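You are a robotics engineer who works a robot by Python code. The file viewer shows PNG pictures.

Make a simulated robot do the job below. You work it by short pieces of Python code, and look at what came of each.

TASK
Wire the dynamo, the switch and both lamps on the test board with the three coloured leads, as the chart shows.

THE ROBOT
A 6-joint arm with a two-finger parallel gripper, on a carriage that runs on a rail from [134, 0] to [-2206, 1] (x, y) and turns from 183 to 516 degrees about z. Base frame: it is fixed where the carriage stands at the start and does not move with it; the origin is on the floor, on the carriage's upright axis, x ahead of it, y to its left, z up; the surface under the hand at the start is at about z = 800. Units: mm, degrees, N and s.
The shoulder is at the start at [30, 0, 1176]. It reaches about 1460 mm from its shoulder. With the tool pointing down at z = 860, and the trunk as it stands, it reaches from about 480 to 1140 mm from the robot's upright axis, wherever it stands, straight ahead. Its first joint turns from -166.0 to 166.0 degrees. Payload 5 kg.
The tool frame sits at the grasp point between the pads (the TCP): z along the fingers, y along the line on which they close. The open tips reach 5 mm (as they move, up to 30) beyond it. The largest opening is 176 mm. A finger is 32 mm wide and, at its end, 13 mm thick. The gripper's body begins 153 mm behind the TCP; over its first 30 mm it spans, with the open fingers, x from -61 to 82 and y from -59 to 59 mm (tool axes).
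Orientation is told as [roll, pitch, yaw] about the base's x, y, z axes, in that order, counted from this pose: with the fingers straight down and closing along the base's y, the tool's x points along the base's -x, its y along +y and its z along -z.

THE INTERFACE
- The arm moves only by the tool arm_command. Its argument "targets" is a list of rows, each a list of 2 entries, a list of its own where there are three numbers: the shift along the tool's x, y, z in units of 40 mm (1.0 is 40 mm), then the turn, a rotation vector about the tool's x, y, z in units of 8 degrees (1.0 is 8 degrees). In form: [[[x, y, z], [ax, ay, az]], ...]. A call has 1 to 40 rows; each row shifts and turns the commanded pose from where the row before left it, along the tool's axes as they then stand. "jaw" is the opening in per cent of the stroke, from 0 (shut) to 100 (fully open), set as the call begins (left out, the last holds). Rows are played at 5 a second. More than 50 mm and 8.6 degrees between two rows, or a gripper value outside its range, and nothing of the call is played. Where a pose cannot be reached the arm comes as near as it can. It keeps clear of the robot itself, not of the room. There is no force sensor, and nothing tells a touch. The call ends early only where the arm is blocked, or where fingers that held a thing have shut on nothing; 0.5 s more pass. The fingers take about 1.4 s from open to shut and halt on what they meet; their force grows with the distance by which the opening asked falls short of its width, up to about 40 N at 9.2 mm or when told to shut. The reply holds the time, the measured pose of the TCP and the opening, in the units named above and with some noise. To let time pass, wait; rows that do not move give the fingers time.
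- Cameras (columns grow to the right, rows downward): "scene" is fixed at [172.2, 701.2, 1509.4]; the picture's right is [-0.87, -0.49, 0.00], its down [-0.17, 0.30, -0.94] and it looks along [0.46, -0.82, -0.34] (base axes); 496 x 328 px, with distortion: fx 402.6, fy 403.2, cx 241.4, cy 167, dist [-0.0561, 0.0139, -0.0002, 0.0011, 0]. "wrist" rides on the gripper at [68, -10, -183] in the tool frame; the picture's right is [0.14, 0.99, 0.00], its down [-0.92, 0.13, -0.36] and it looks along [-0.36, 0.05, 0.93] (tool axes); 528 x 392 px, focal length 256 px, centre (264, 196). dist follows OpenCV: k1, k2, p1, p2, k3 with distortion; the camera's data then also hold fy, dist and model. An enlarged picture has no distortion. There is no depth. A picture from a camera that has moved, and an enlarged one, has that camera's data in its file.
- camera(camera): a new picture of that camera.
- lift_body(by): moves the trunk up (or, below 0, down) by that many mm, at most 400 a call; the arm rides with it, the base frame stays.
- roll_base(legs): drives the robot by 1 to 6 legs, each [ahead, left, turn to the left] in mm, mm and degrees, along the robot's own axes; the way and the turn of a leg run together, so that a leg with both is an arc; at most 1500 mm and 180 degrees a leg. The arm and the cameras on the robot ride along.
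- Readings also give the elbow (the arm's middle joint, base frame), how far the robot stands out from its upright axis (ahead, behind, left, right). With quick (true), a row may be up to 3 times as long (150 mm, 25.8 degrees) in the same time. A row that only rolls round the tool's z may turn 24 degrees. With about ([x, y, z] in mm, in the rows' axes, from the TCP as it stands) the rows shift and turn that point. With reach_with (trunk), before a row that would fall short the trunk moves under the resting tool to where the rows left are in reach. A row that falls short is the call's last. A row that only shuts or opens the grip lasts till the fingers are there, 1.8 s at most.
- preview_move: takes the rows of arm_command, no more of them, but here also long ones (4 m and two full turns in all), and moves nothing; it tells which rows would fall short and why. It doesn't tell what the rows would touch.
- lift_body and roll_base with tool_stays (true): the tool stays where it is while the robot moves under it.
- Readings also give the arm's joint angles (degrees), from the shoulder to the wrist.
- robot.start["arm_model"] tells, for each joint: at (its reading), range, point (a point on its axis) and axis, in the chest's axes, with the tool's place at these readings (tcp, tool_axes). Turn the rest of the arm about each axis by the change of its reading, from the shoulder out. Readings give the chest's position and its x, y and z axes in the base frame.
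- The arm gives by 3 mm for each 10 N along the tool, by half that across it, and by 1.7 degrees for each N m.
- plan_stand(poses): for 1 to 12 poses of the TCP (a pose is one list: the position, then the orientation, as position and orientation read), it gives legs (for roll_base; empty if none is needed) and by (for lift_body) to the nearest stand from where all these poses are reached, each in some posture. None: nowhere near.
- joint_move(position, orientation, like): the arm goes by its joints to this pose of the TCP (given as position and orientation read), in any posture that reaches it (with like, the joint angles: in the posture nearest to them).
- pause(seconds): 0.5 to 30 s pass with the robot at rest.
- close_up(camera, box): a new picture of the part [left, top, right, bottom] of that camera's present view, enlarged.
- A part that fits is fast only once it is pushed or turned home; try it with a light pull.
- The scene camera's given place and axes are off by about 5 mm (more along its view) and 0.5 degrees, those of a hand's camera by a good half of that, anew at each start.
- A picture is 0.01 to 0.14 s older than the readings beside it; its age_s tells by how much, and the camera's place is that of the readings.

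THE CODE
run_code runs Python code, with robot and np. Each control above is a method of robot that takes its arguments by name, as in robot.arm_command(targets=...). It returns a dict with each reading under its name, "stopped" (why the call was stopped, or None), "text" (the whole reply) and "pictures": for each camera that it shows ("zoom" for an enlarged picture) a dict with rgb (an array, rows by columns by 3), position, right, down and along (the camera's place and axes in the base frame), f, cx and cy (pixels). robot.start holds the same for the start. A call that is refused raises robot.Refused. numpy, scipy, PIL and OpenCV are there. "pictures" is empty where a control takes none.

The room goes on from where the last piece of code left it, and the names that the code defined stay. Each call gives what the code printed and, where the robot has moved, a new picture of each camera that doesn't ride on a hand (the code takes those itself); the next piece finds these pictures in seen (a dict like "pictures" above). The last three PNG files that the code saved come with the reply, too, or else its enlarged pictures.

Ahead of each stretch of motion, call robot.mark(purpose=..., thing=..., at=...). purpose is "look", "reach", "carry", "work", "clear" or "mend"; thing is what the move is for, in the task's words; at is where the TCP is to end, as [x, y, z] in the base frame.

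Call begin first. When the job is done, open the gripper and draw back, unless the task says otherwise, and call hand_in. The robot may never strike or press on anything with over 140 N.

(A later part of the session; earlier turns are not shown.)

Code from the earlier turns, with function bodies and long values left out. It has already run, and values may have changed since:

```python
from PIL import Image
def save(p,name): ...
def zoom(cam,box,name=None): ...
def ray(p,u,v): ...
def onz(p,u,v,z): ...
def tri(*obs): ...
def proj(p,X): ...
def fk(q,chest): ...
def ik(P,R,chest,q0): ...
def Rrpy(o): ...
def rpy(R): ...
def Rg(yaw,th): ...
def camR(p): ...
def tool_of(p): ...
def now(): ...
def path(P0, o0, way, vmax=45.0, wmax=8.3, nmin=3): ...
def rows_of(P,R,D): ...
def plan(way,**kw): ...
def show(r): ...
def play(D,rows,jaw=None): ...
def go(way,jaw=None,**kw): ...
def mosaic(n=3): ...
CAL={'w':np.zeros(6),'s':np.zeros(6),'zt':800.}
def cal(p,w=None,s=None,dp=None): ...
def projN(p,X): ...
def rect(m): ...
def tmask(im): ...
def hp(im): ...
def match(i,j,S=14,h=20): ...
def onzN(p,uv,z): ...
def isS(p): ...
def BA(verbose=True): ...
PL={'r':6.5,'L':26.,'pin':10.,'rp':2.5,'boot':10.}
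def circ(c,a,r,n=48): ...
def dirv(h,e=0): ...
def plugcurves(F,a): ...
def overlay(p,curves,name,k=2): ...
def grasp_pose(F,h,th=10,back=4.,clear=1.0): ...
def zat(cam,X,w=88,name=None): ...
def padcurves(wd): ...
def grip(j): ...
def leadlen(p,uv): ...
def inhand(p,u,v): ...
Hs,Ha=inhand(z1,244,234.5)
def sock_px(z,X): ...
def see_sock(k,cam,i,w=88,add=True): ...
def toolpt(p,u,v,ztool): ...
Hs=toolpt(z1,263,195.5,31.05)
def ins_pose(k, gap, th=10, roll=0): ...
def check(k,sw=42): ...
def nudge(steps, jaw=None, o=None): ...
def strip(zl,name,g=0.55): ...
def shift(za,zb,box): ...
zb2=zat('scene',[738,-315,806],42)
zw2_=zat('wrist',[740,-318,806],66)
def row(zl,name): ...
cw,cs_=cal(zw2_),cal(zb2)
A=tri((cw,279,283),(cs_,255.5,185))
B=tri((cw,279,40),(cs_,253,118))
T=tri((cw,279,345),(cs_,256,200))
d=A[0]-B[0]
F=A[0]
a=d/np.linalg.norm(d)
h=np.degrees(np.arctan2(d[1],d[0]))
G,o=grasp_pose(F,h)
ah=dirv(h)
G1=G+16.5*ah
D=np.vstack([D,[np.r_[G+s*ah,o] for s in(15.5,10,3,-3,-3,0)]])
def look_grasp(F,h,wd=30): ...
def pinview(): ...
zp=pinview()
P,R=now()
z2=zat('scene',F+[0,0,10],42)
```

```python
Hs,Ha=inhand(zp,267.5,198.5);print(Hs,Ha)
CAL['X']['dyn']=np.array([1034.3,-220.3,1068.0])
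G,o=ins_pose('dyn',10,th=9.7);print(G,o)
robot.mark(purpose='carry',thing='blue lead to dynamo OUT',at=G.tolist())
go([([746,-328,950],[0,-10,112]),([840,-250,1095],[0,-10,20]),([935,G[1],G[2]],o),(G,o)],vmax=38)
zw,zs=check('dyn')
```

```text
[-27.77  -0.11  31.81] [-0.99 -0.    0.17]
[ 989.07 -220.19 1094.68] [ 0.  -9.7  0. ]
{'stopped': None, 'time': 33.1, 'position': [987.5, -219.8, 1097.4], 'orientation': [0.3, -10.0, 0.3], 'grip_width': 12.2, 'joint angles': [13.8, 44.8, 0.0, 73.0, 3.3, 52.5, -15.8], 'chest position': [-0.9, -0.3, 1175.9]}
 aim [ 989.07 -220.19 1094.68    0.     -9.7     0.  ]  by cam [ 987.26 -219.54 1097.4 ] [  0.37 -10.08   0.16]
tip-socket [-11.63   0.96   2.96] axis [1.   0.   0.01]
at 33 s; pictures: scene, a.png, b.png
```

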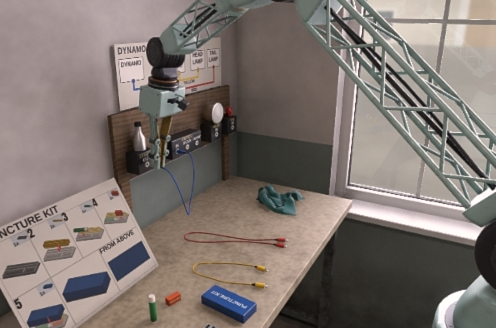

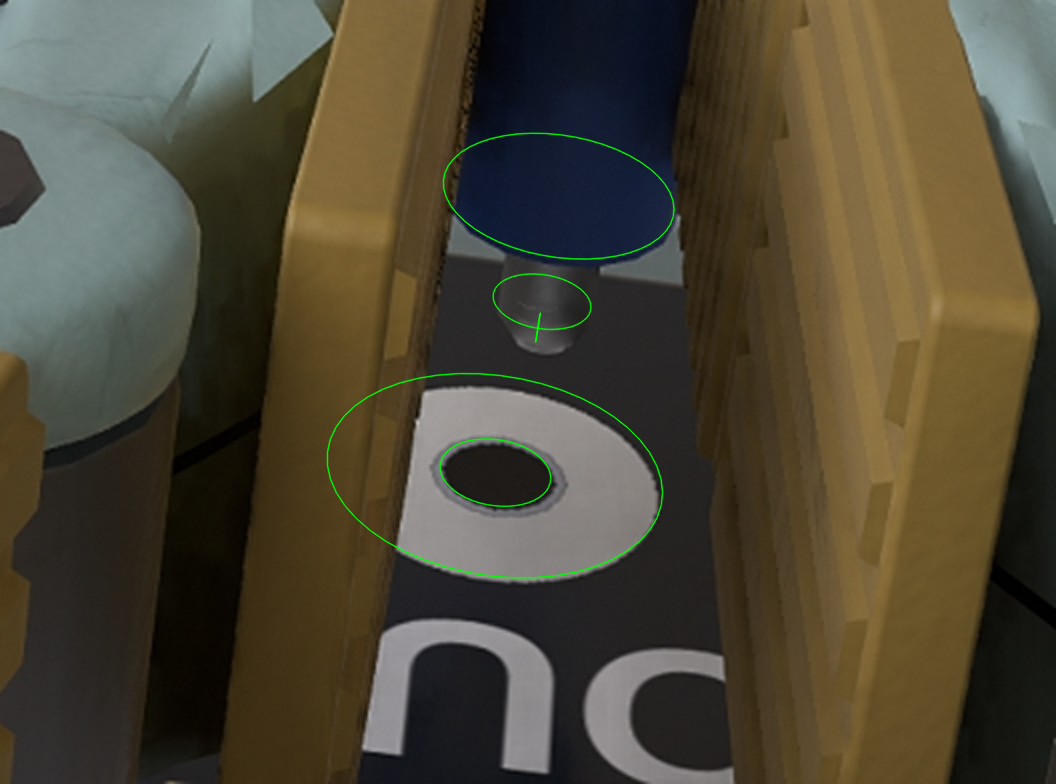

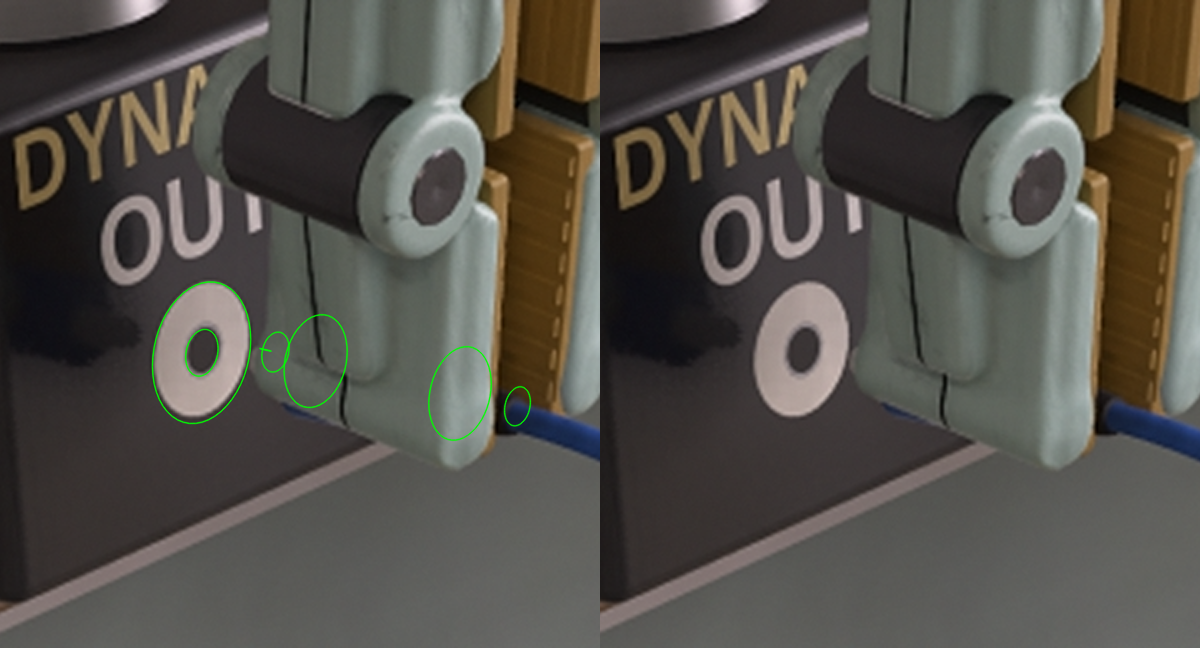

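```python
robot.mark(purpose='work',thing='blue plug into dynamo OUT',at=ins_pose('dyn',-10)[0].tolist())
nudge([[4,-0.7,-1.3],[4,-0.5,-0.9],[3.2,0,0],[3.2,0,0]],o=[0.3,-9.7,0])
zw,zs=check('dyn');zA=zw
```

```text
{'stopped': None, 'time': 34.0, 'position': [1000.0, -223.4, 1094.8], 'orientation': [0.5, -9.3, -0.2], 'grip_width': 12.2, 'joint angles': [13.8, 46.5, 0.0, 69.8, 3.2, 54.8, -15.1], 'chest position': [-1.1, -0.2, 1175.9]}
 aim [1001.66 -220.74 1095.2     0.3    -9.7     0.  ]  by cam [1000.61 -221.77 1093.92] [ 0.58 -9.42 -0.38]
tip-socket [ 1.41 -1.49 -0.93] axis [ 1.   -0.01 -0.  ]
at 34 s; pictures: scene, a.png, b.png
```

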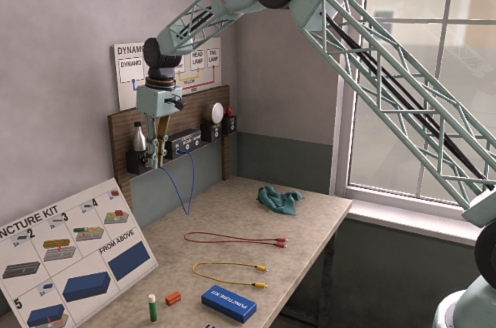

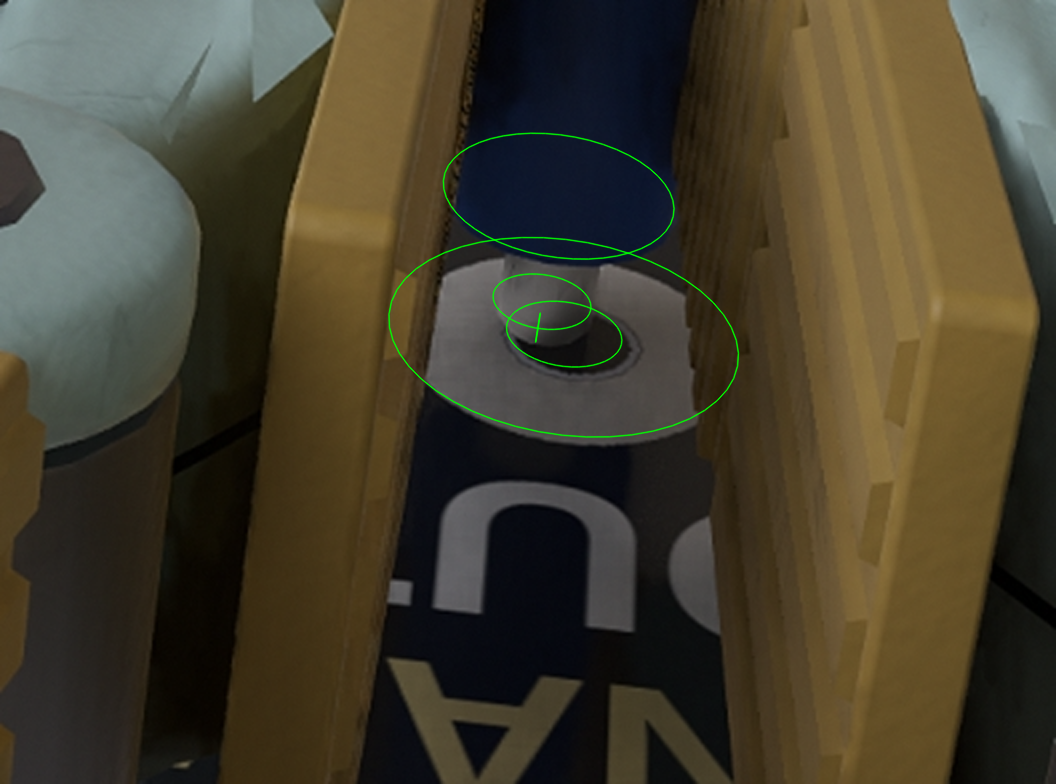

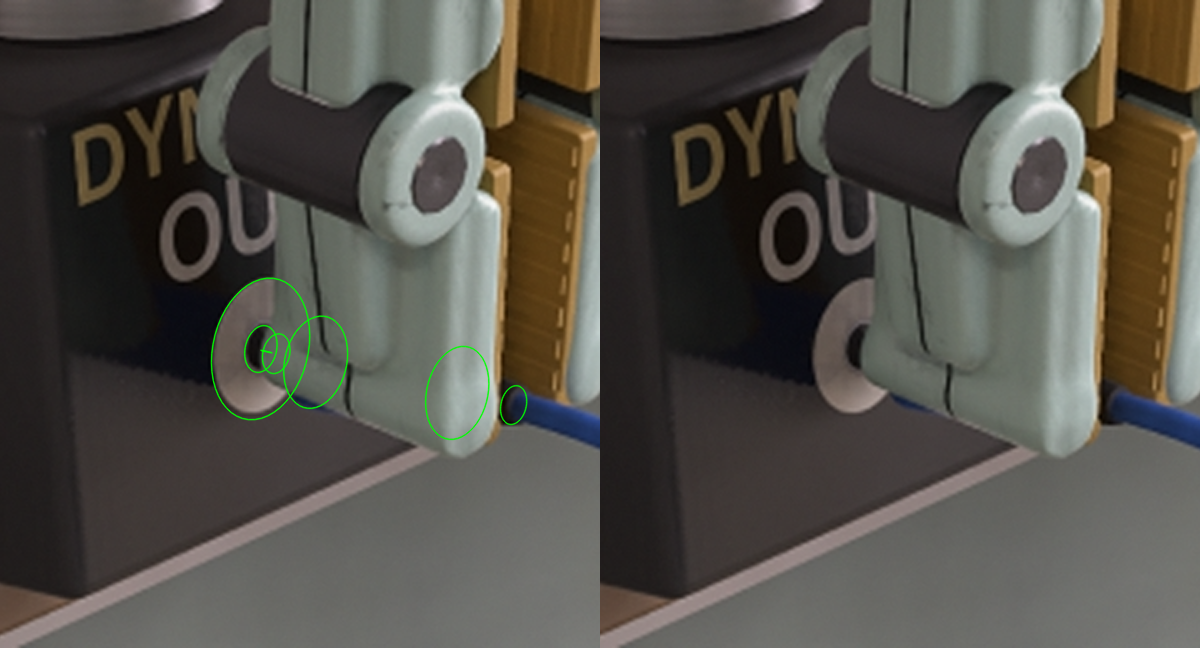

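```python
nudge([[-0.5,1.0,0.5],[0.5,0.7,0.2],[0,0,0]])
zw,zs=check('dyn');zA=zw
```

```text
{'stopped': None, 'time': 34.7, 'position': [1000.3, -221.4, 1096.8], 'orientation': [0.3, -9.4, -0.3], 'grip_width': 12.2, 'joint angles': [13.6, 46.4, 0.0, 69.9, 3.0, 54.7, -15.0], 'chest position': [-0.9, -0.3, 1175.8]}
 aim [1000.61 -220.07 1094.62    0.58   -9.42   -0.38]  by cam [1001.49 -220.85 1096.22] [ 0.31 -9.8  -0.03]
tip-socket [ 2.47 -0.5   1.61] axis [1. 0. 0.]
at 35 s; pictures: scene, a.png, b.png
```

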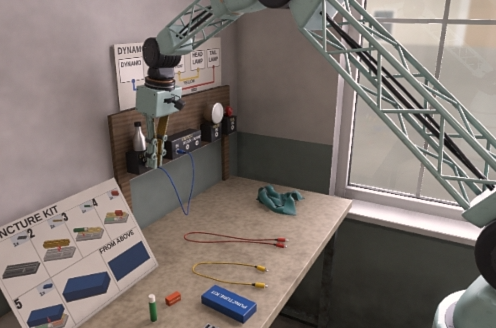

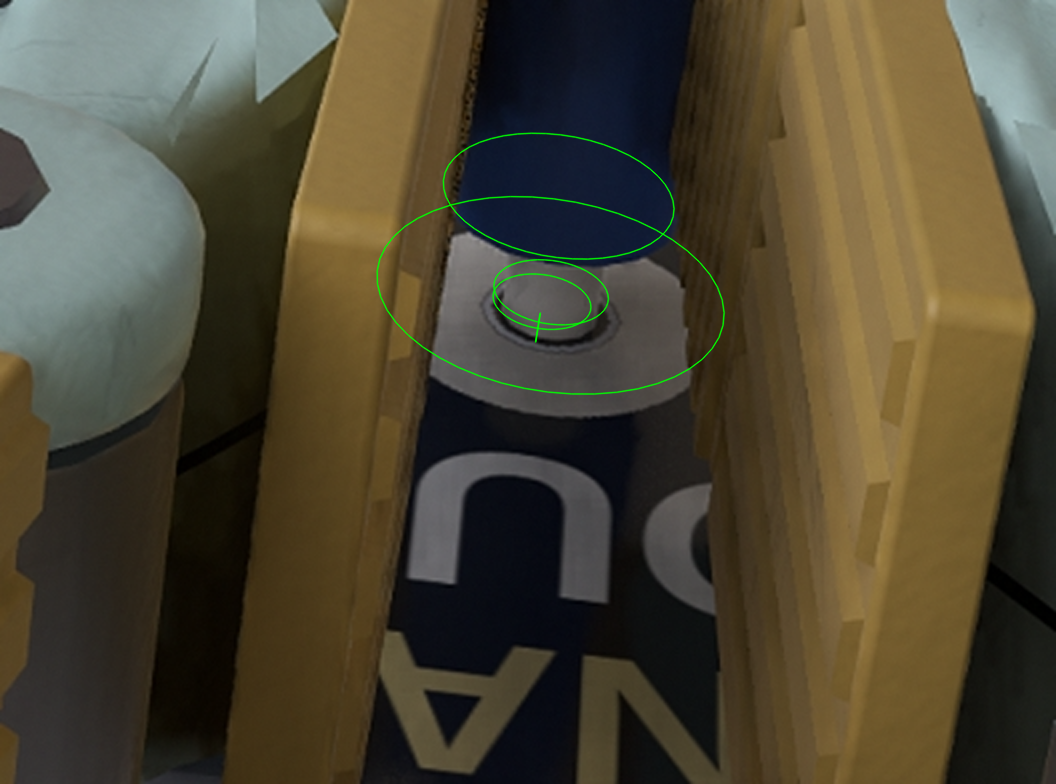

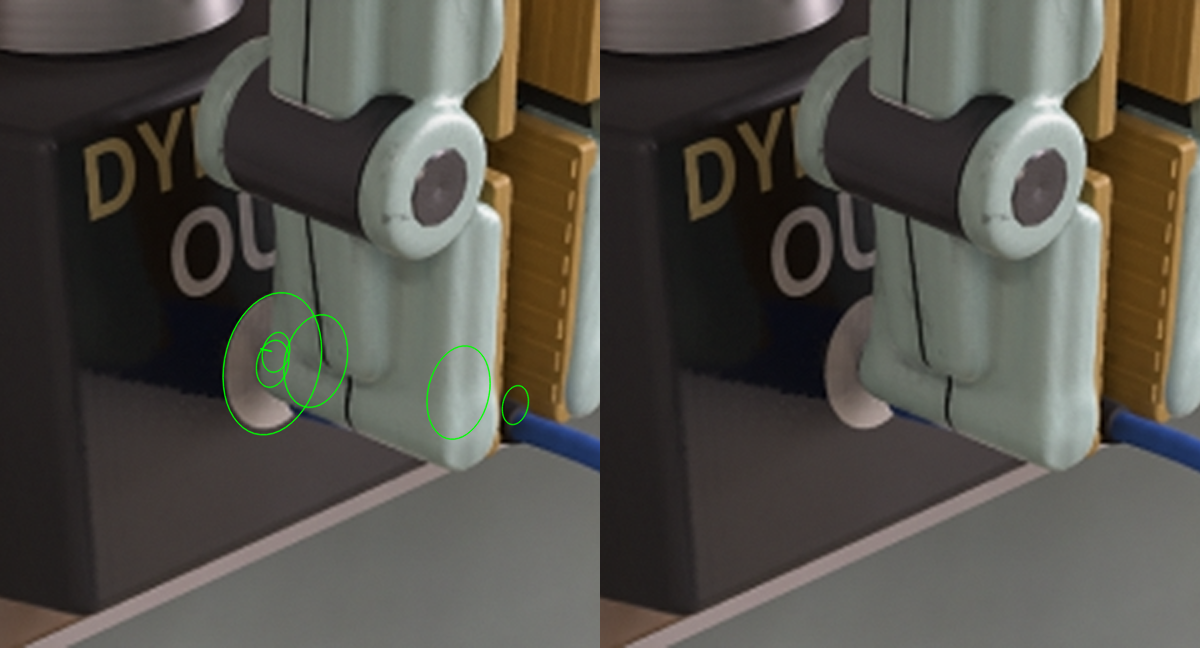

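```python
nudge([[2.5,0,0],[2.5,0,0],[2.5,0,0],[2,0,0],[1.3,0,0]])
zw,zs=check('dyn');zB=zw;strip([zA,zB],'c.png')
```

```text
{'stopped': None, 'time': 36.0, 'position': [1007.9, -221.3, 1095.9], 'orientation': [0.2, -8.9, -0.2], 'grip_width': 12.2, 'joint angles': [13.5, 47.4, 0.0, 67.7, 2.7, 56.4, -14.6], 'chest position': [-0.8, -0.2, 1177.2]}
 aim [1012.29 -220.85 1096.22    0.31   -9.8    -0.03]  by cam [1009.34 -219.92 1095.1 ] [ 0.33 -8.9  -0.17]
tip-socket [ 9.9   0.34 -0.06] axis [ 1.   -0.   -0.01]
at 36 s; pictures: scene, a.png, b.png, c.png
```

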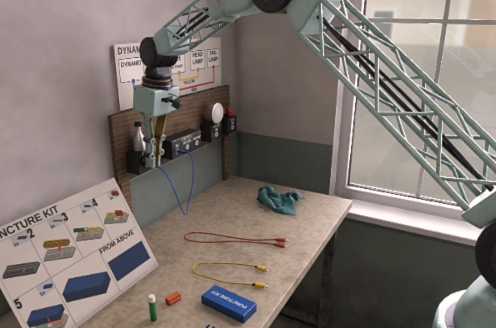

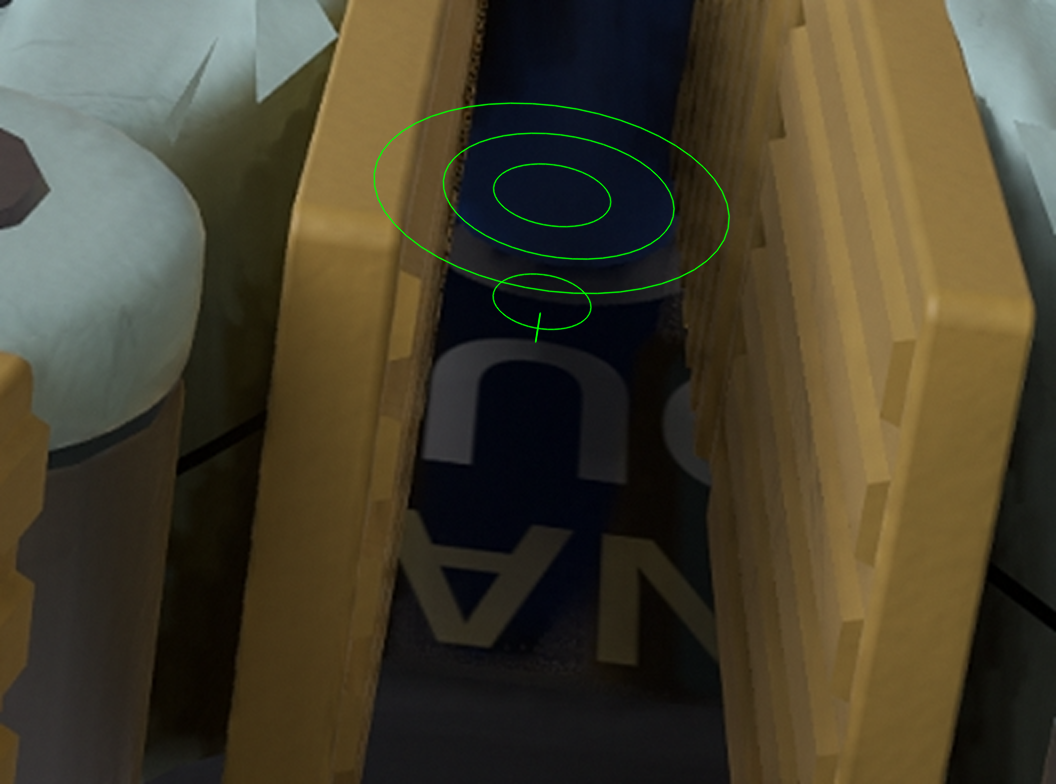

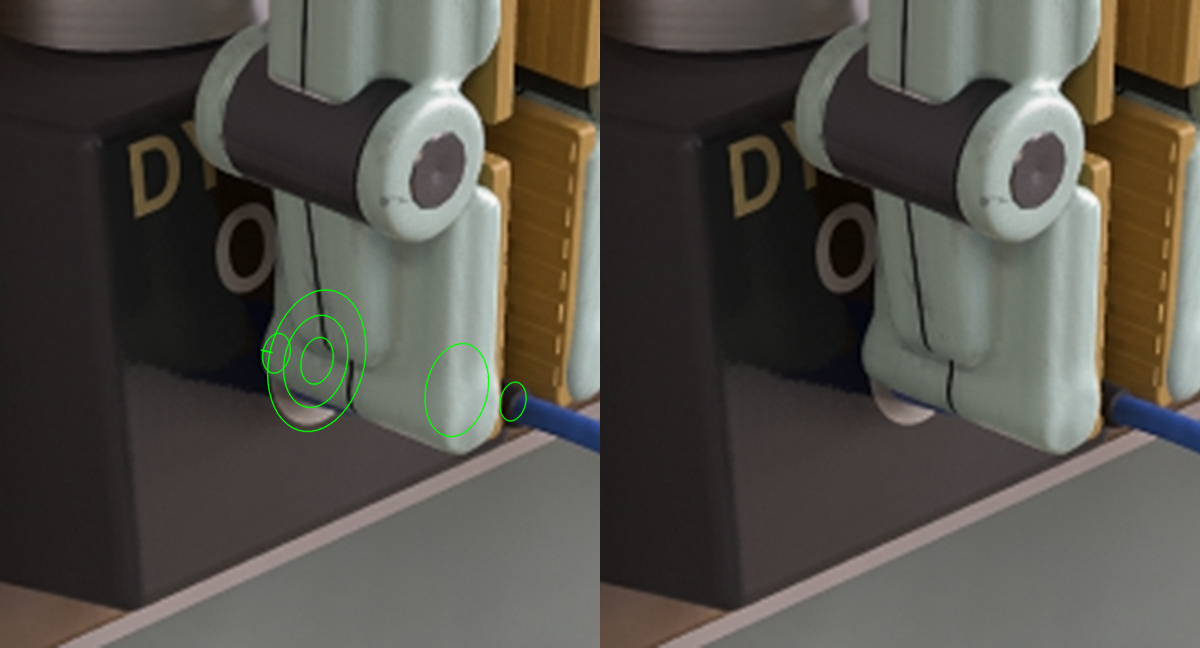

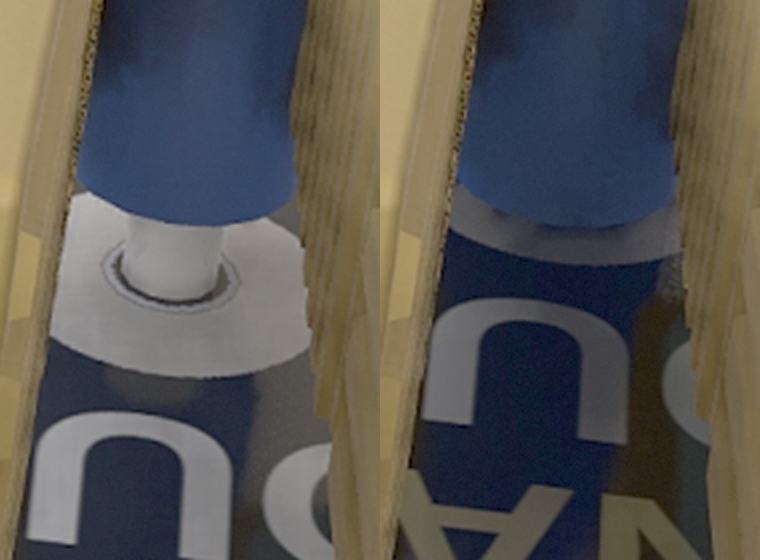

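```python
robot.mark(purpose='work',thing='light pull on blue plug in dynamo OUT',at=ins_pose('dyn',-9)[0].tolist())
nudge([[-2.5,0,0],[-2.3,0,0],[0,0,0]])
zw,zs=check('dyn');zC=zw
print('label shift px (7.5 px = 1 mm)',shift(zB,zC,(235,160,335,245)));strip([zA,zB,zC],'a.png')
zr=zat('scene',[625,-398,806],42,'b.png')
```

```text
{'stopped': None, 'time': 36.7, 'position': [1007.6, -221.1, 1095.8], 'orientation': [0.2, -9.6, -0.3], 'grip_width': 12.2, 'joint angles': [13.5, 46.9, 0.0, 68.7, 2.8, 55.2, -14.6], 'chest position': [0.1, -0.9, 1176.7]}
 aim [1004.54 -219.92 1095.1     0.33   -8.9    -0.17]  by cam [1007.59 -220.73 1095.56] [ 0.24 -9.65 -0.25]
tip-socket [ 8.51 -0.56  0.86] axis [ 1. -0.  0.]
label shift px (7.5 px = 1 mm) (-1, 0, 0.99)
at 37 s; pictures: scene, a.png, b.png
```

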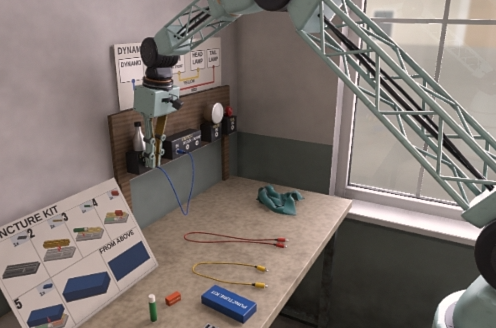

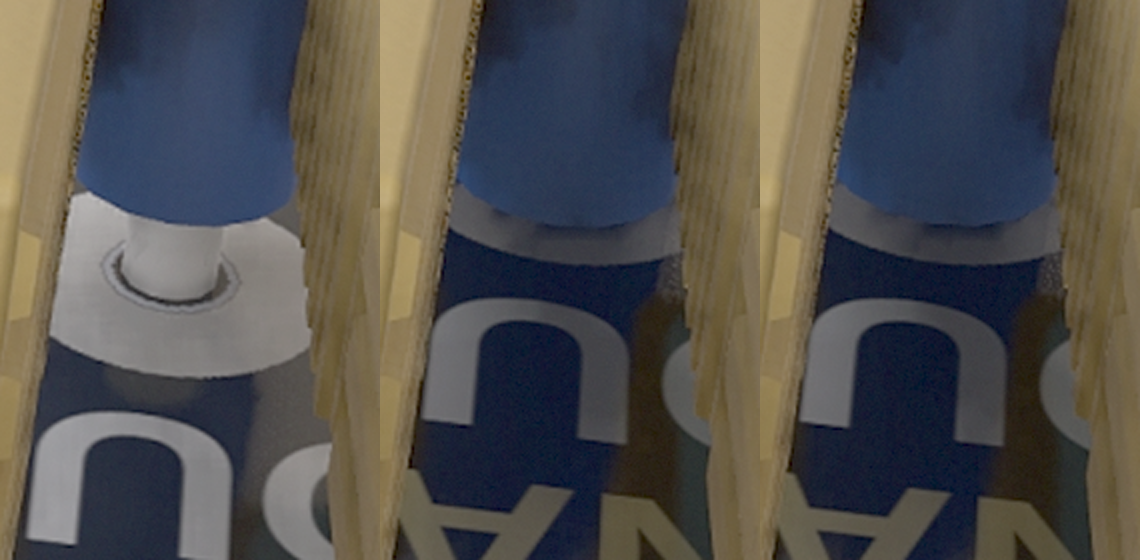

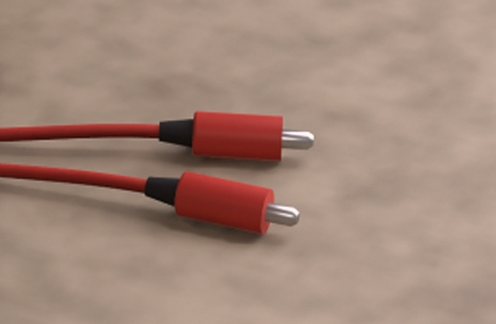

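```python
nudge([[-1.1,0,0],[0,0,0]])
zw,zs=check('dyn');zD=zw
print('label shift px (7.5 px = 1 mm)',shift(zB,zD,(235,160,335,245)));strip([zB,zC,zD],'a.png')
def flat(z,tip,boot):
    c=cal(z);zc=CAL['zt']+PL['r'];T=onz(c,*tip,zc);B=onz(c,*boot,zc);d=T-B;h=np.degrees(np.arctan2(d[1],d[0]))
    print('len',np.linalg.norm(d),'F',T-10*dirv(h),'h',h);return T-10*dirv(h),h
PL['r']=7.0
flat(zr,(315,140),(160,132));flat(zr,(300,217),(146,186));
```

```text
{'stopped': None, 'time': 37.2, 'position': [1007.4, -221.2, 1095.7], 'orientation': [0.1, -9.8, -0.3], 'grip_width': 12.2, 'joint angles': [13.5, 46.8, 0.0, 69.0, 3.0, 54.8, -14.9], 'chest position': [-0.0, -0.9, 1176.7]}
 aim [1006.49 -220.73 1095.56    0.24   -9.65   -0.25]  by cam [1008.66 -219.91 1095.08] [ 0.26 -9.72 -0.04]
tip-socket [9.6  0.4  0.42] axis [ 1. -0.  0.]
label shift px (7.5 px = 1 mm) (-1, 1, 0.99)
len 45.34940568897276 F [ 622.2  -415.57  805.86] h -156.60384747979586
len 45.79086492405026 F [ 610.02 -376.75  805.86] h -172.36464248945572
at 37 s; pictures: scene, b.png, a.png
```

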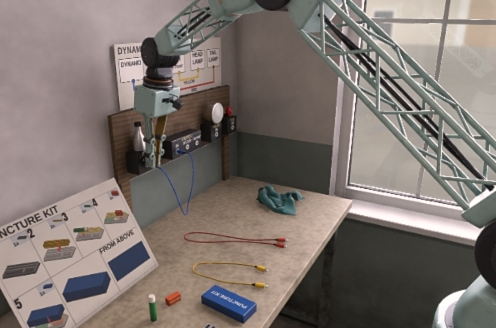

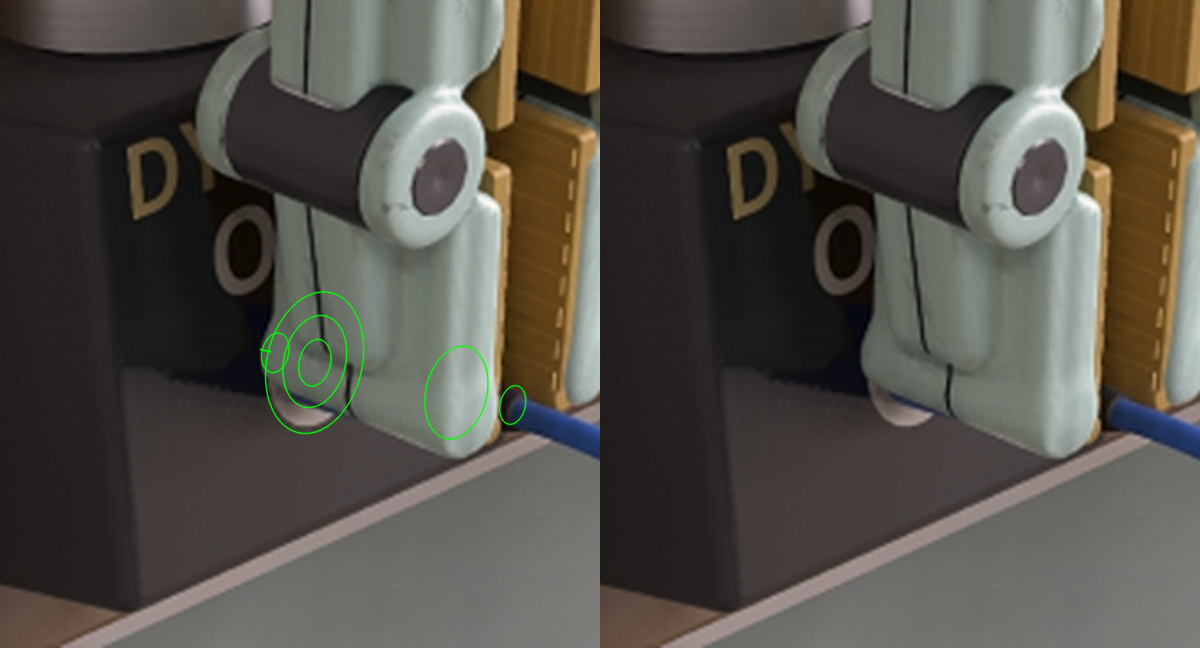

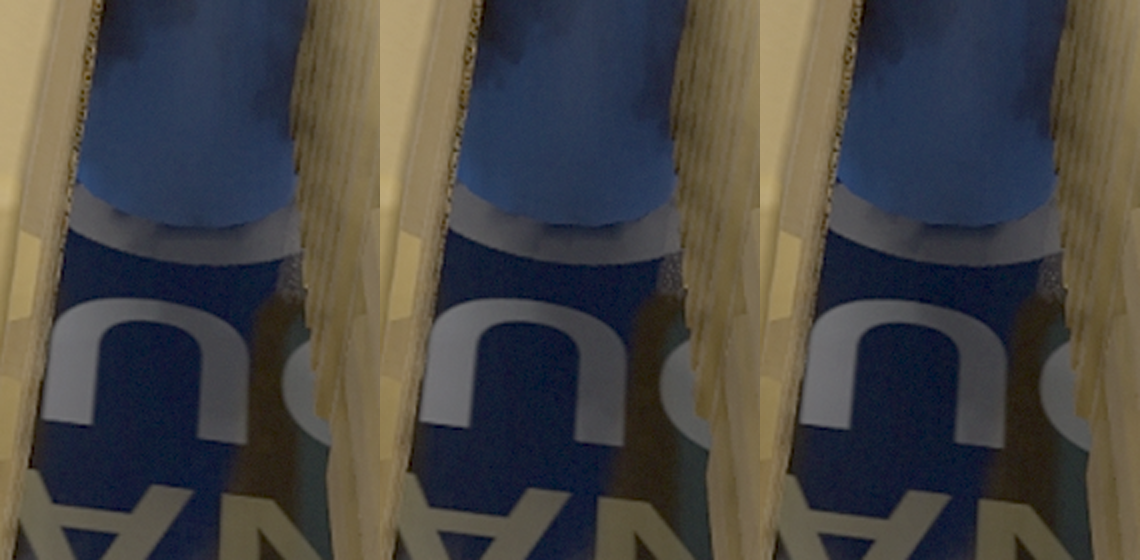

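```python
robot.mark(purpose='clear',thing='blue plug in dynamo OUT',at=[975,-225,1135])
grip(14)
P,R=now();zE=zat('wrist',P+R@Hs+[6,0,0],66);strip([zD,zE],'c.png')
F,h=flat(zr,(315,140),(160,132));G,o=grasp_pose(F,h,th=9,clear=0.3)
robot.mark(purpose='reach',thing='red lead, first plug',at=G.tolist())
go([([995,-221,1145],[0,-10,0]),([740,-385,1120],[0,-9,-115]),(G+[0,0,45]+2*dirv(h+90),o)],vmax=42)
def look_plug(F,h):
    zw=zat('wrist',F-15*dirv(h),88);zs=zat('scene',F-15*dirv(h),42)
    overlay(zw,plugcurves(F,dirv(h)),'a.png');return zw,zs
zw,zs=look_plug(F,h)
row([overlay(zs,plugcurves(F,dirv(h)),None,1),zat('scene',CAL['X']['dyn']-[15,0,0],30),zat('scene',CAL['X']['in']-[15,0,0],30)],'b.png')
```

```text
{'stopped': None, 'time': 37.8, 'position': [1006.1, -222.5, 1095.5], 'orientation': [0.1, -9.8, -0.3], 'grip_width': 24.8, 'joint angles': [13.6, 46.7, 0.0, 69.2, 3.0, 54.7, -15.0], 'chest position': [-0.1, -0.9, 1176.7]}
[1006.93 -221.2  1095.43] [ 0.27 -9.81 -0.1 ]
len 45.34940568897276 F [ 622.2  -415.57  805.86] h -156.60384747979586
{'stopped': None, 'time': 42.7, 'position': [645.6, -407.0, 878.1], 'orientation': [0.0, -9.1, -156.7], 'grip_width': 24.8, 'joint angles': [30.3, 46.0, 0.0, 104.8, -12.6, 35.3, 137.0], 'chest position': [-0.2, -0.7, 1176.8]}
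 aim [ 645.39 -407.71  875.71    0.     -9.   -156.6 ]  by cam [ 644.68 -406.89  878.08] [   0.01   -9.04 -156.69]
at 43 s; pictures: scene, c.png, a.png, b.png
```

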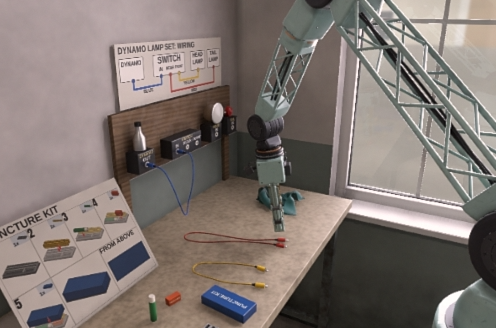

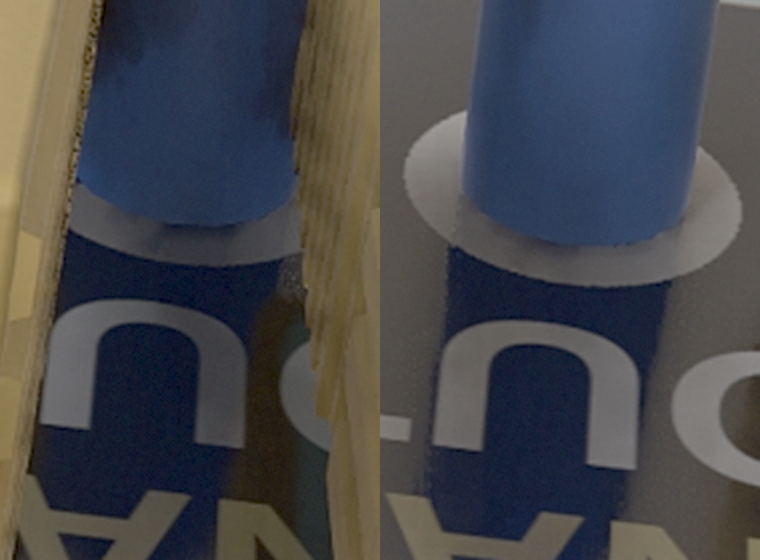

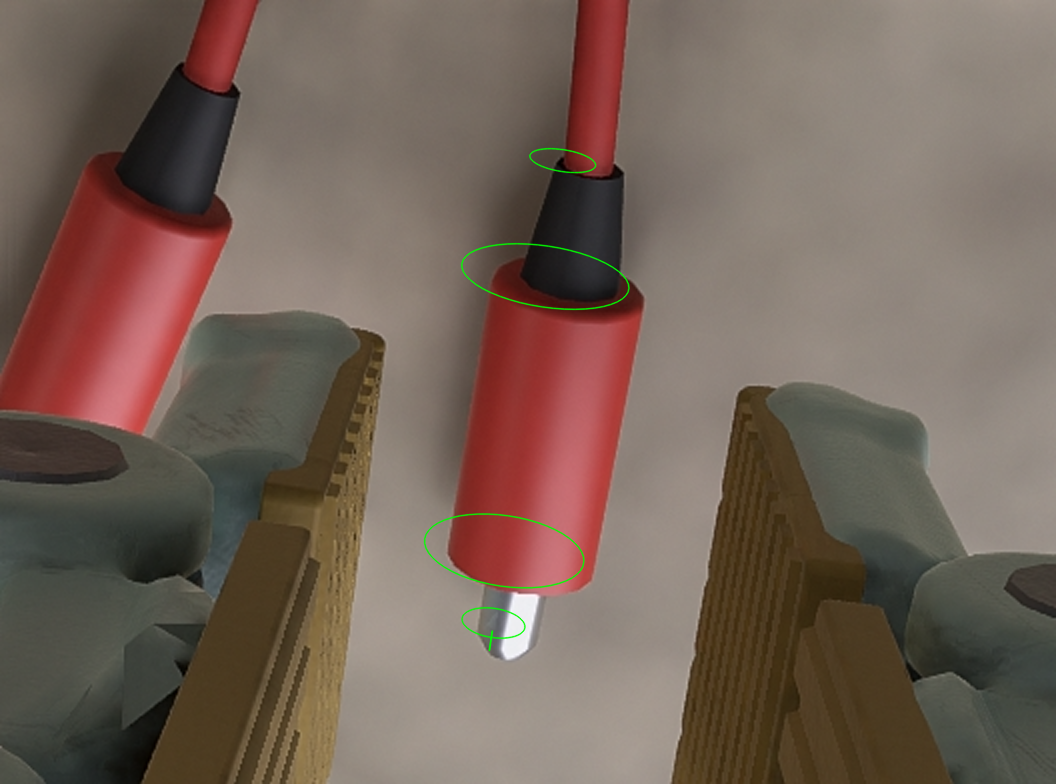

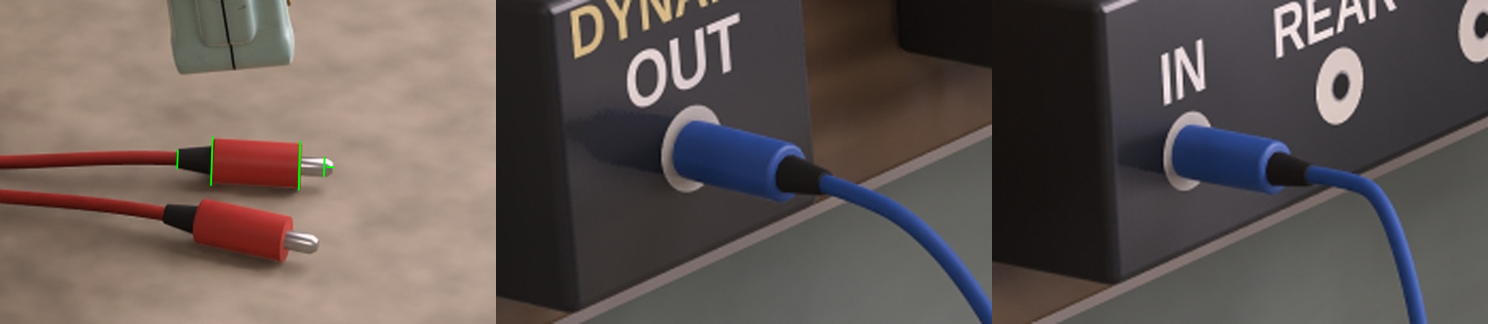

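```python
def seat(k,r,name=None,w=24):
    old=PL['r'];PL['r']=r;S=CAL['X'][k];z=zat('scene',S-[17,0,0],w)
    cur=plugcurves(S,np.array([1.,0,0]));PL['r']=old
    return z,overlay(z,[cur[0],cur[1],cur[4],circ(S,np.array([1.,0,0]),9.4)],name)
z_d,a1=seat('dyn',6.5);z_i,a2=seat('in',6.5)
Image.fromarray(np.vstack([a1[100:550],a2[100:550]])).save('a.png')
Image.fromarray(np.vstack([overlay(z_d,[],None)[100:550],overlay(z_i,[],None)[100:550]])).save('b.png')
row([(255*(np.asarray(z['rgb'])/255.)**0.6) for z in (zB,zE)],'c.png')
```

```text
at 43 s; pictures: a.png, b.png, c.png
```

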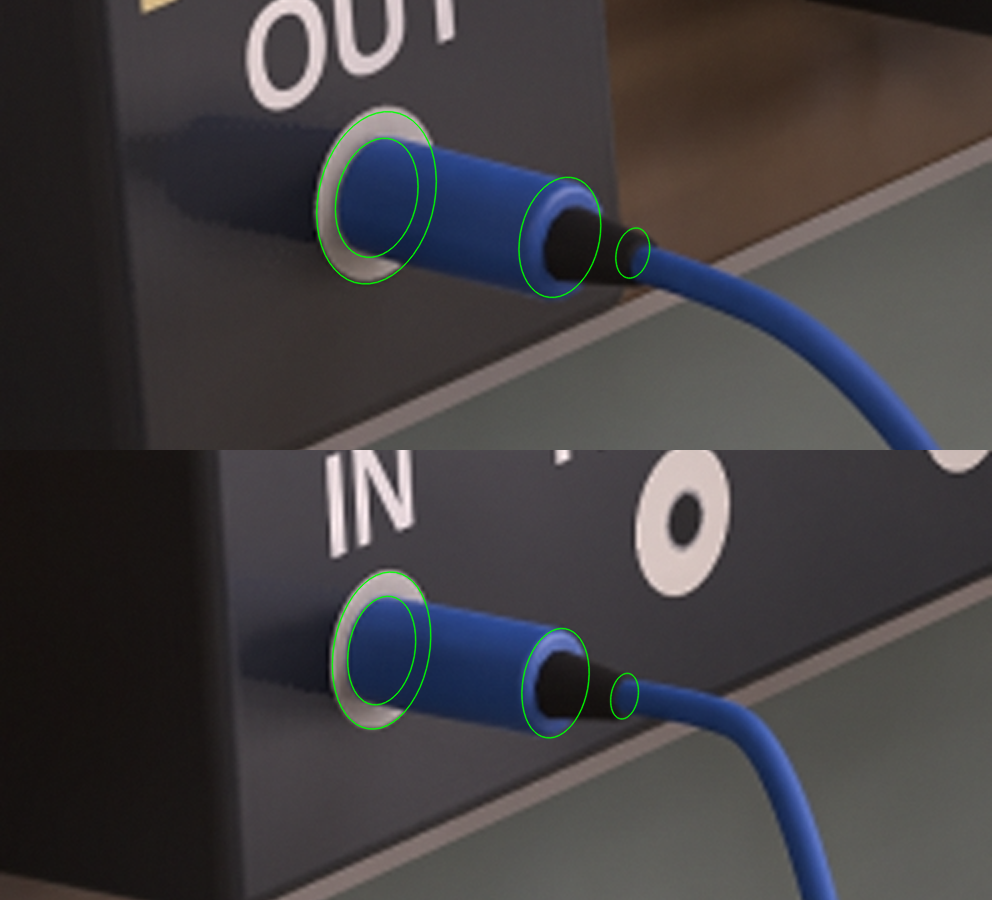

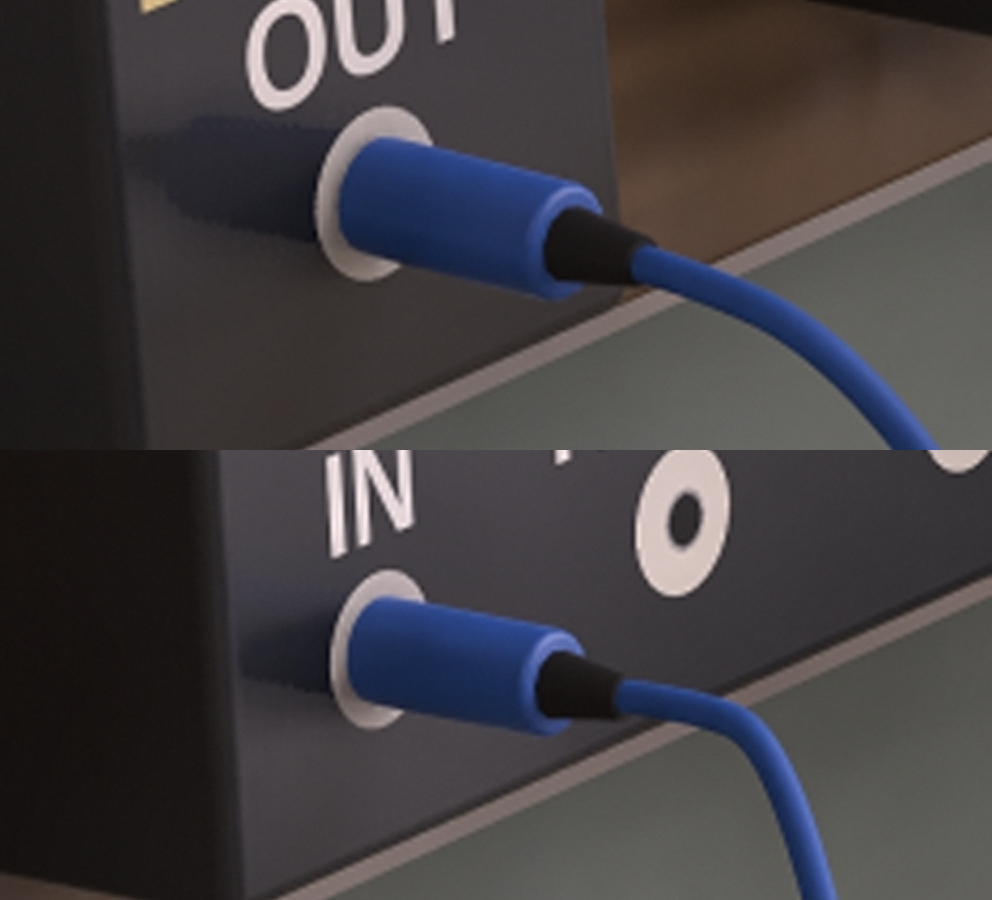

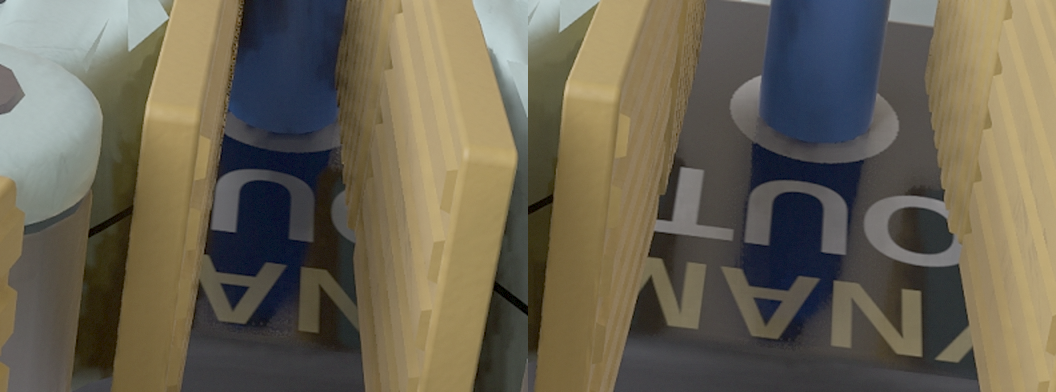

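```python
PL['r']=6.6
def fromwrist(z,front,boot):
    c=cal(z);zc=CAL['zt']+PL['r'];T=onz(c,*front,zc);B=onz(c,*boot,zc);d=T-B;h=np.degrees(np.arctan2(d[1],d[0]))
    print('len',np.linalg.norm(d),'F',T,'h',h);return T,h
F,h=fromwrist(zw,(261,280),(295,84))
G,o=grasp_pose(F,h,th=9,clear=0.3);G=G+1.5*dirv(h+90)
go([(G,o)],vmax=22)
z1,z2=look_grasp(F,h,24.7)
```

```text
len 35.98453326769948 F [ 622.03 -417.45  805.46] h -157.61587960308034
{'stopped': None, 'time': 43.9, 'position': [644.7, -411.5, 831.6], 'orientation': [-0.1, -9.2, -157.7], 'grip_width': 24.8, 'joint angles': [30.5, 49.7, 0.0, 104.3, -13.4, 32.5, 138.9], 'chest position': [-0.3, -0.8, 1176.8]}
 aim [ 645.16 -409.55  830.71    0.     -9.   -157.62]  by cam [ 645.93 -410.99  831.88] [  -0.16   -9.23 -157.57]
at 44 s; pictures: scene, a.png, b.png
```

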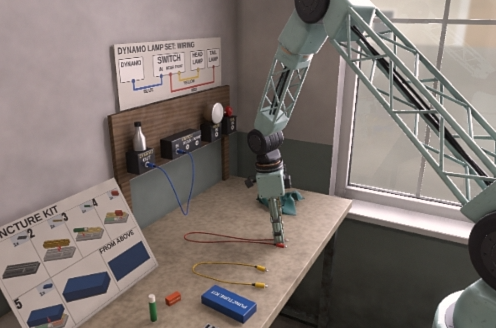

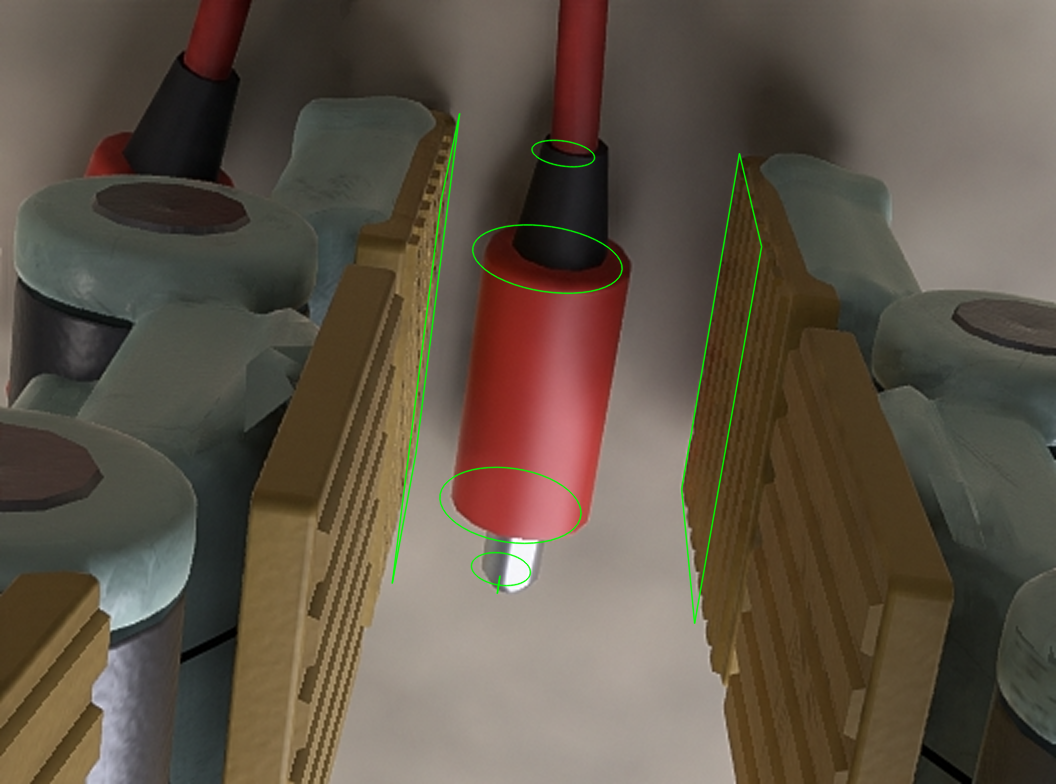

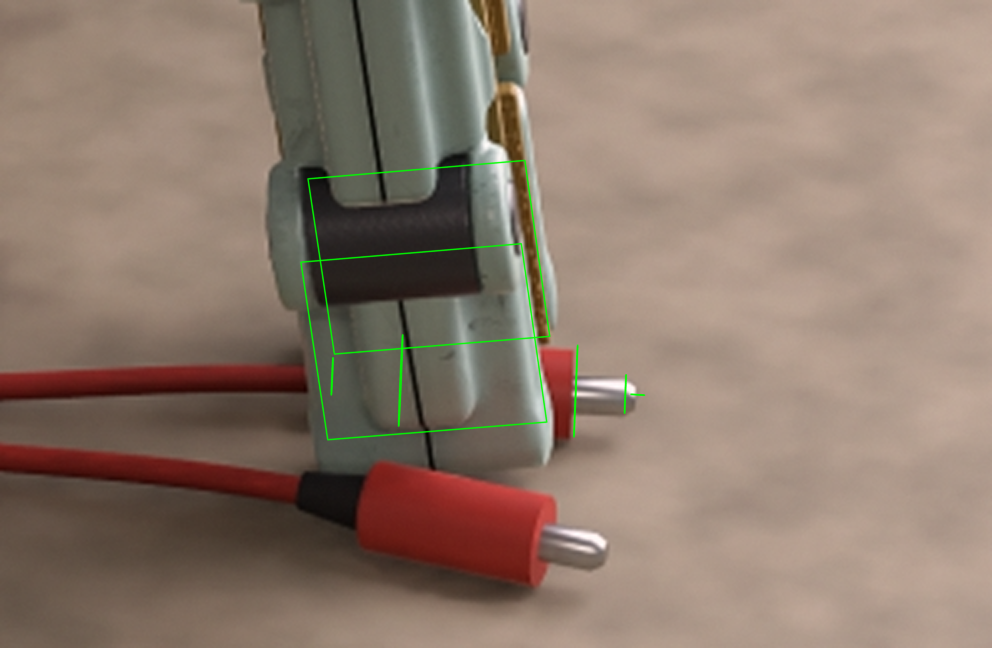

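```python
nudge([np.r_[-1.5*dirv(h+90)[:2],-1.0],[0,0,0],[0,0,0]],jaw=0)
def held():
    zp=pinview();P,R=now();cur=plugcurves(P+R@(Hs-7.5*Ha),R@Ha)
    overlay(zp,cur,'a.png');z2=zat('scene',P+R@Hs+[0,0,10],42);overlay(z2,cur+padcurves(13),'b.png');return zp,z2
zp,z2=held()
```

```text
{'stopped': None, 'time': 44.8, 'position': [644.4, -409.7, 830.0], 'orientation': [-0.1, -9.2, -157.7], 'grip_width': 12.7, 'joint angles': [30.5, 49.6, 0.0, 104.5, -13.6, 32.2, 139.0], 'chest position': [-0.2, -0.8, 1176.8]}
 aim [ 645.36 -409.6   830.88   -0.16   -9.23 -157.57]  by cam [ 643.75 -410.41  828.88] [  -0.04   -9.22 -157.53]
at 45 s; pictures: scene, a.png, b.png
```

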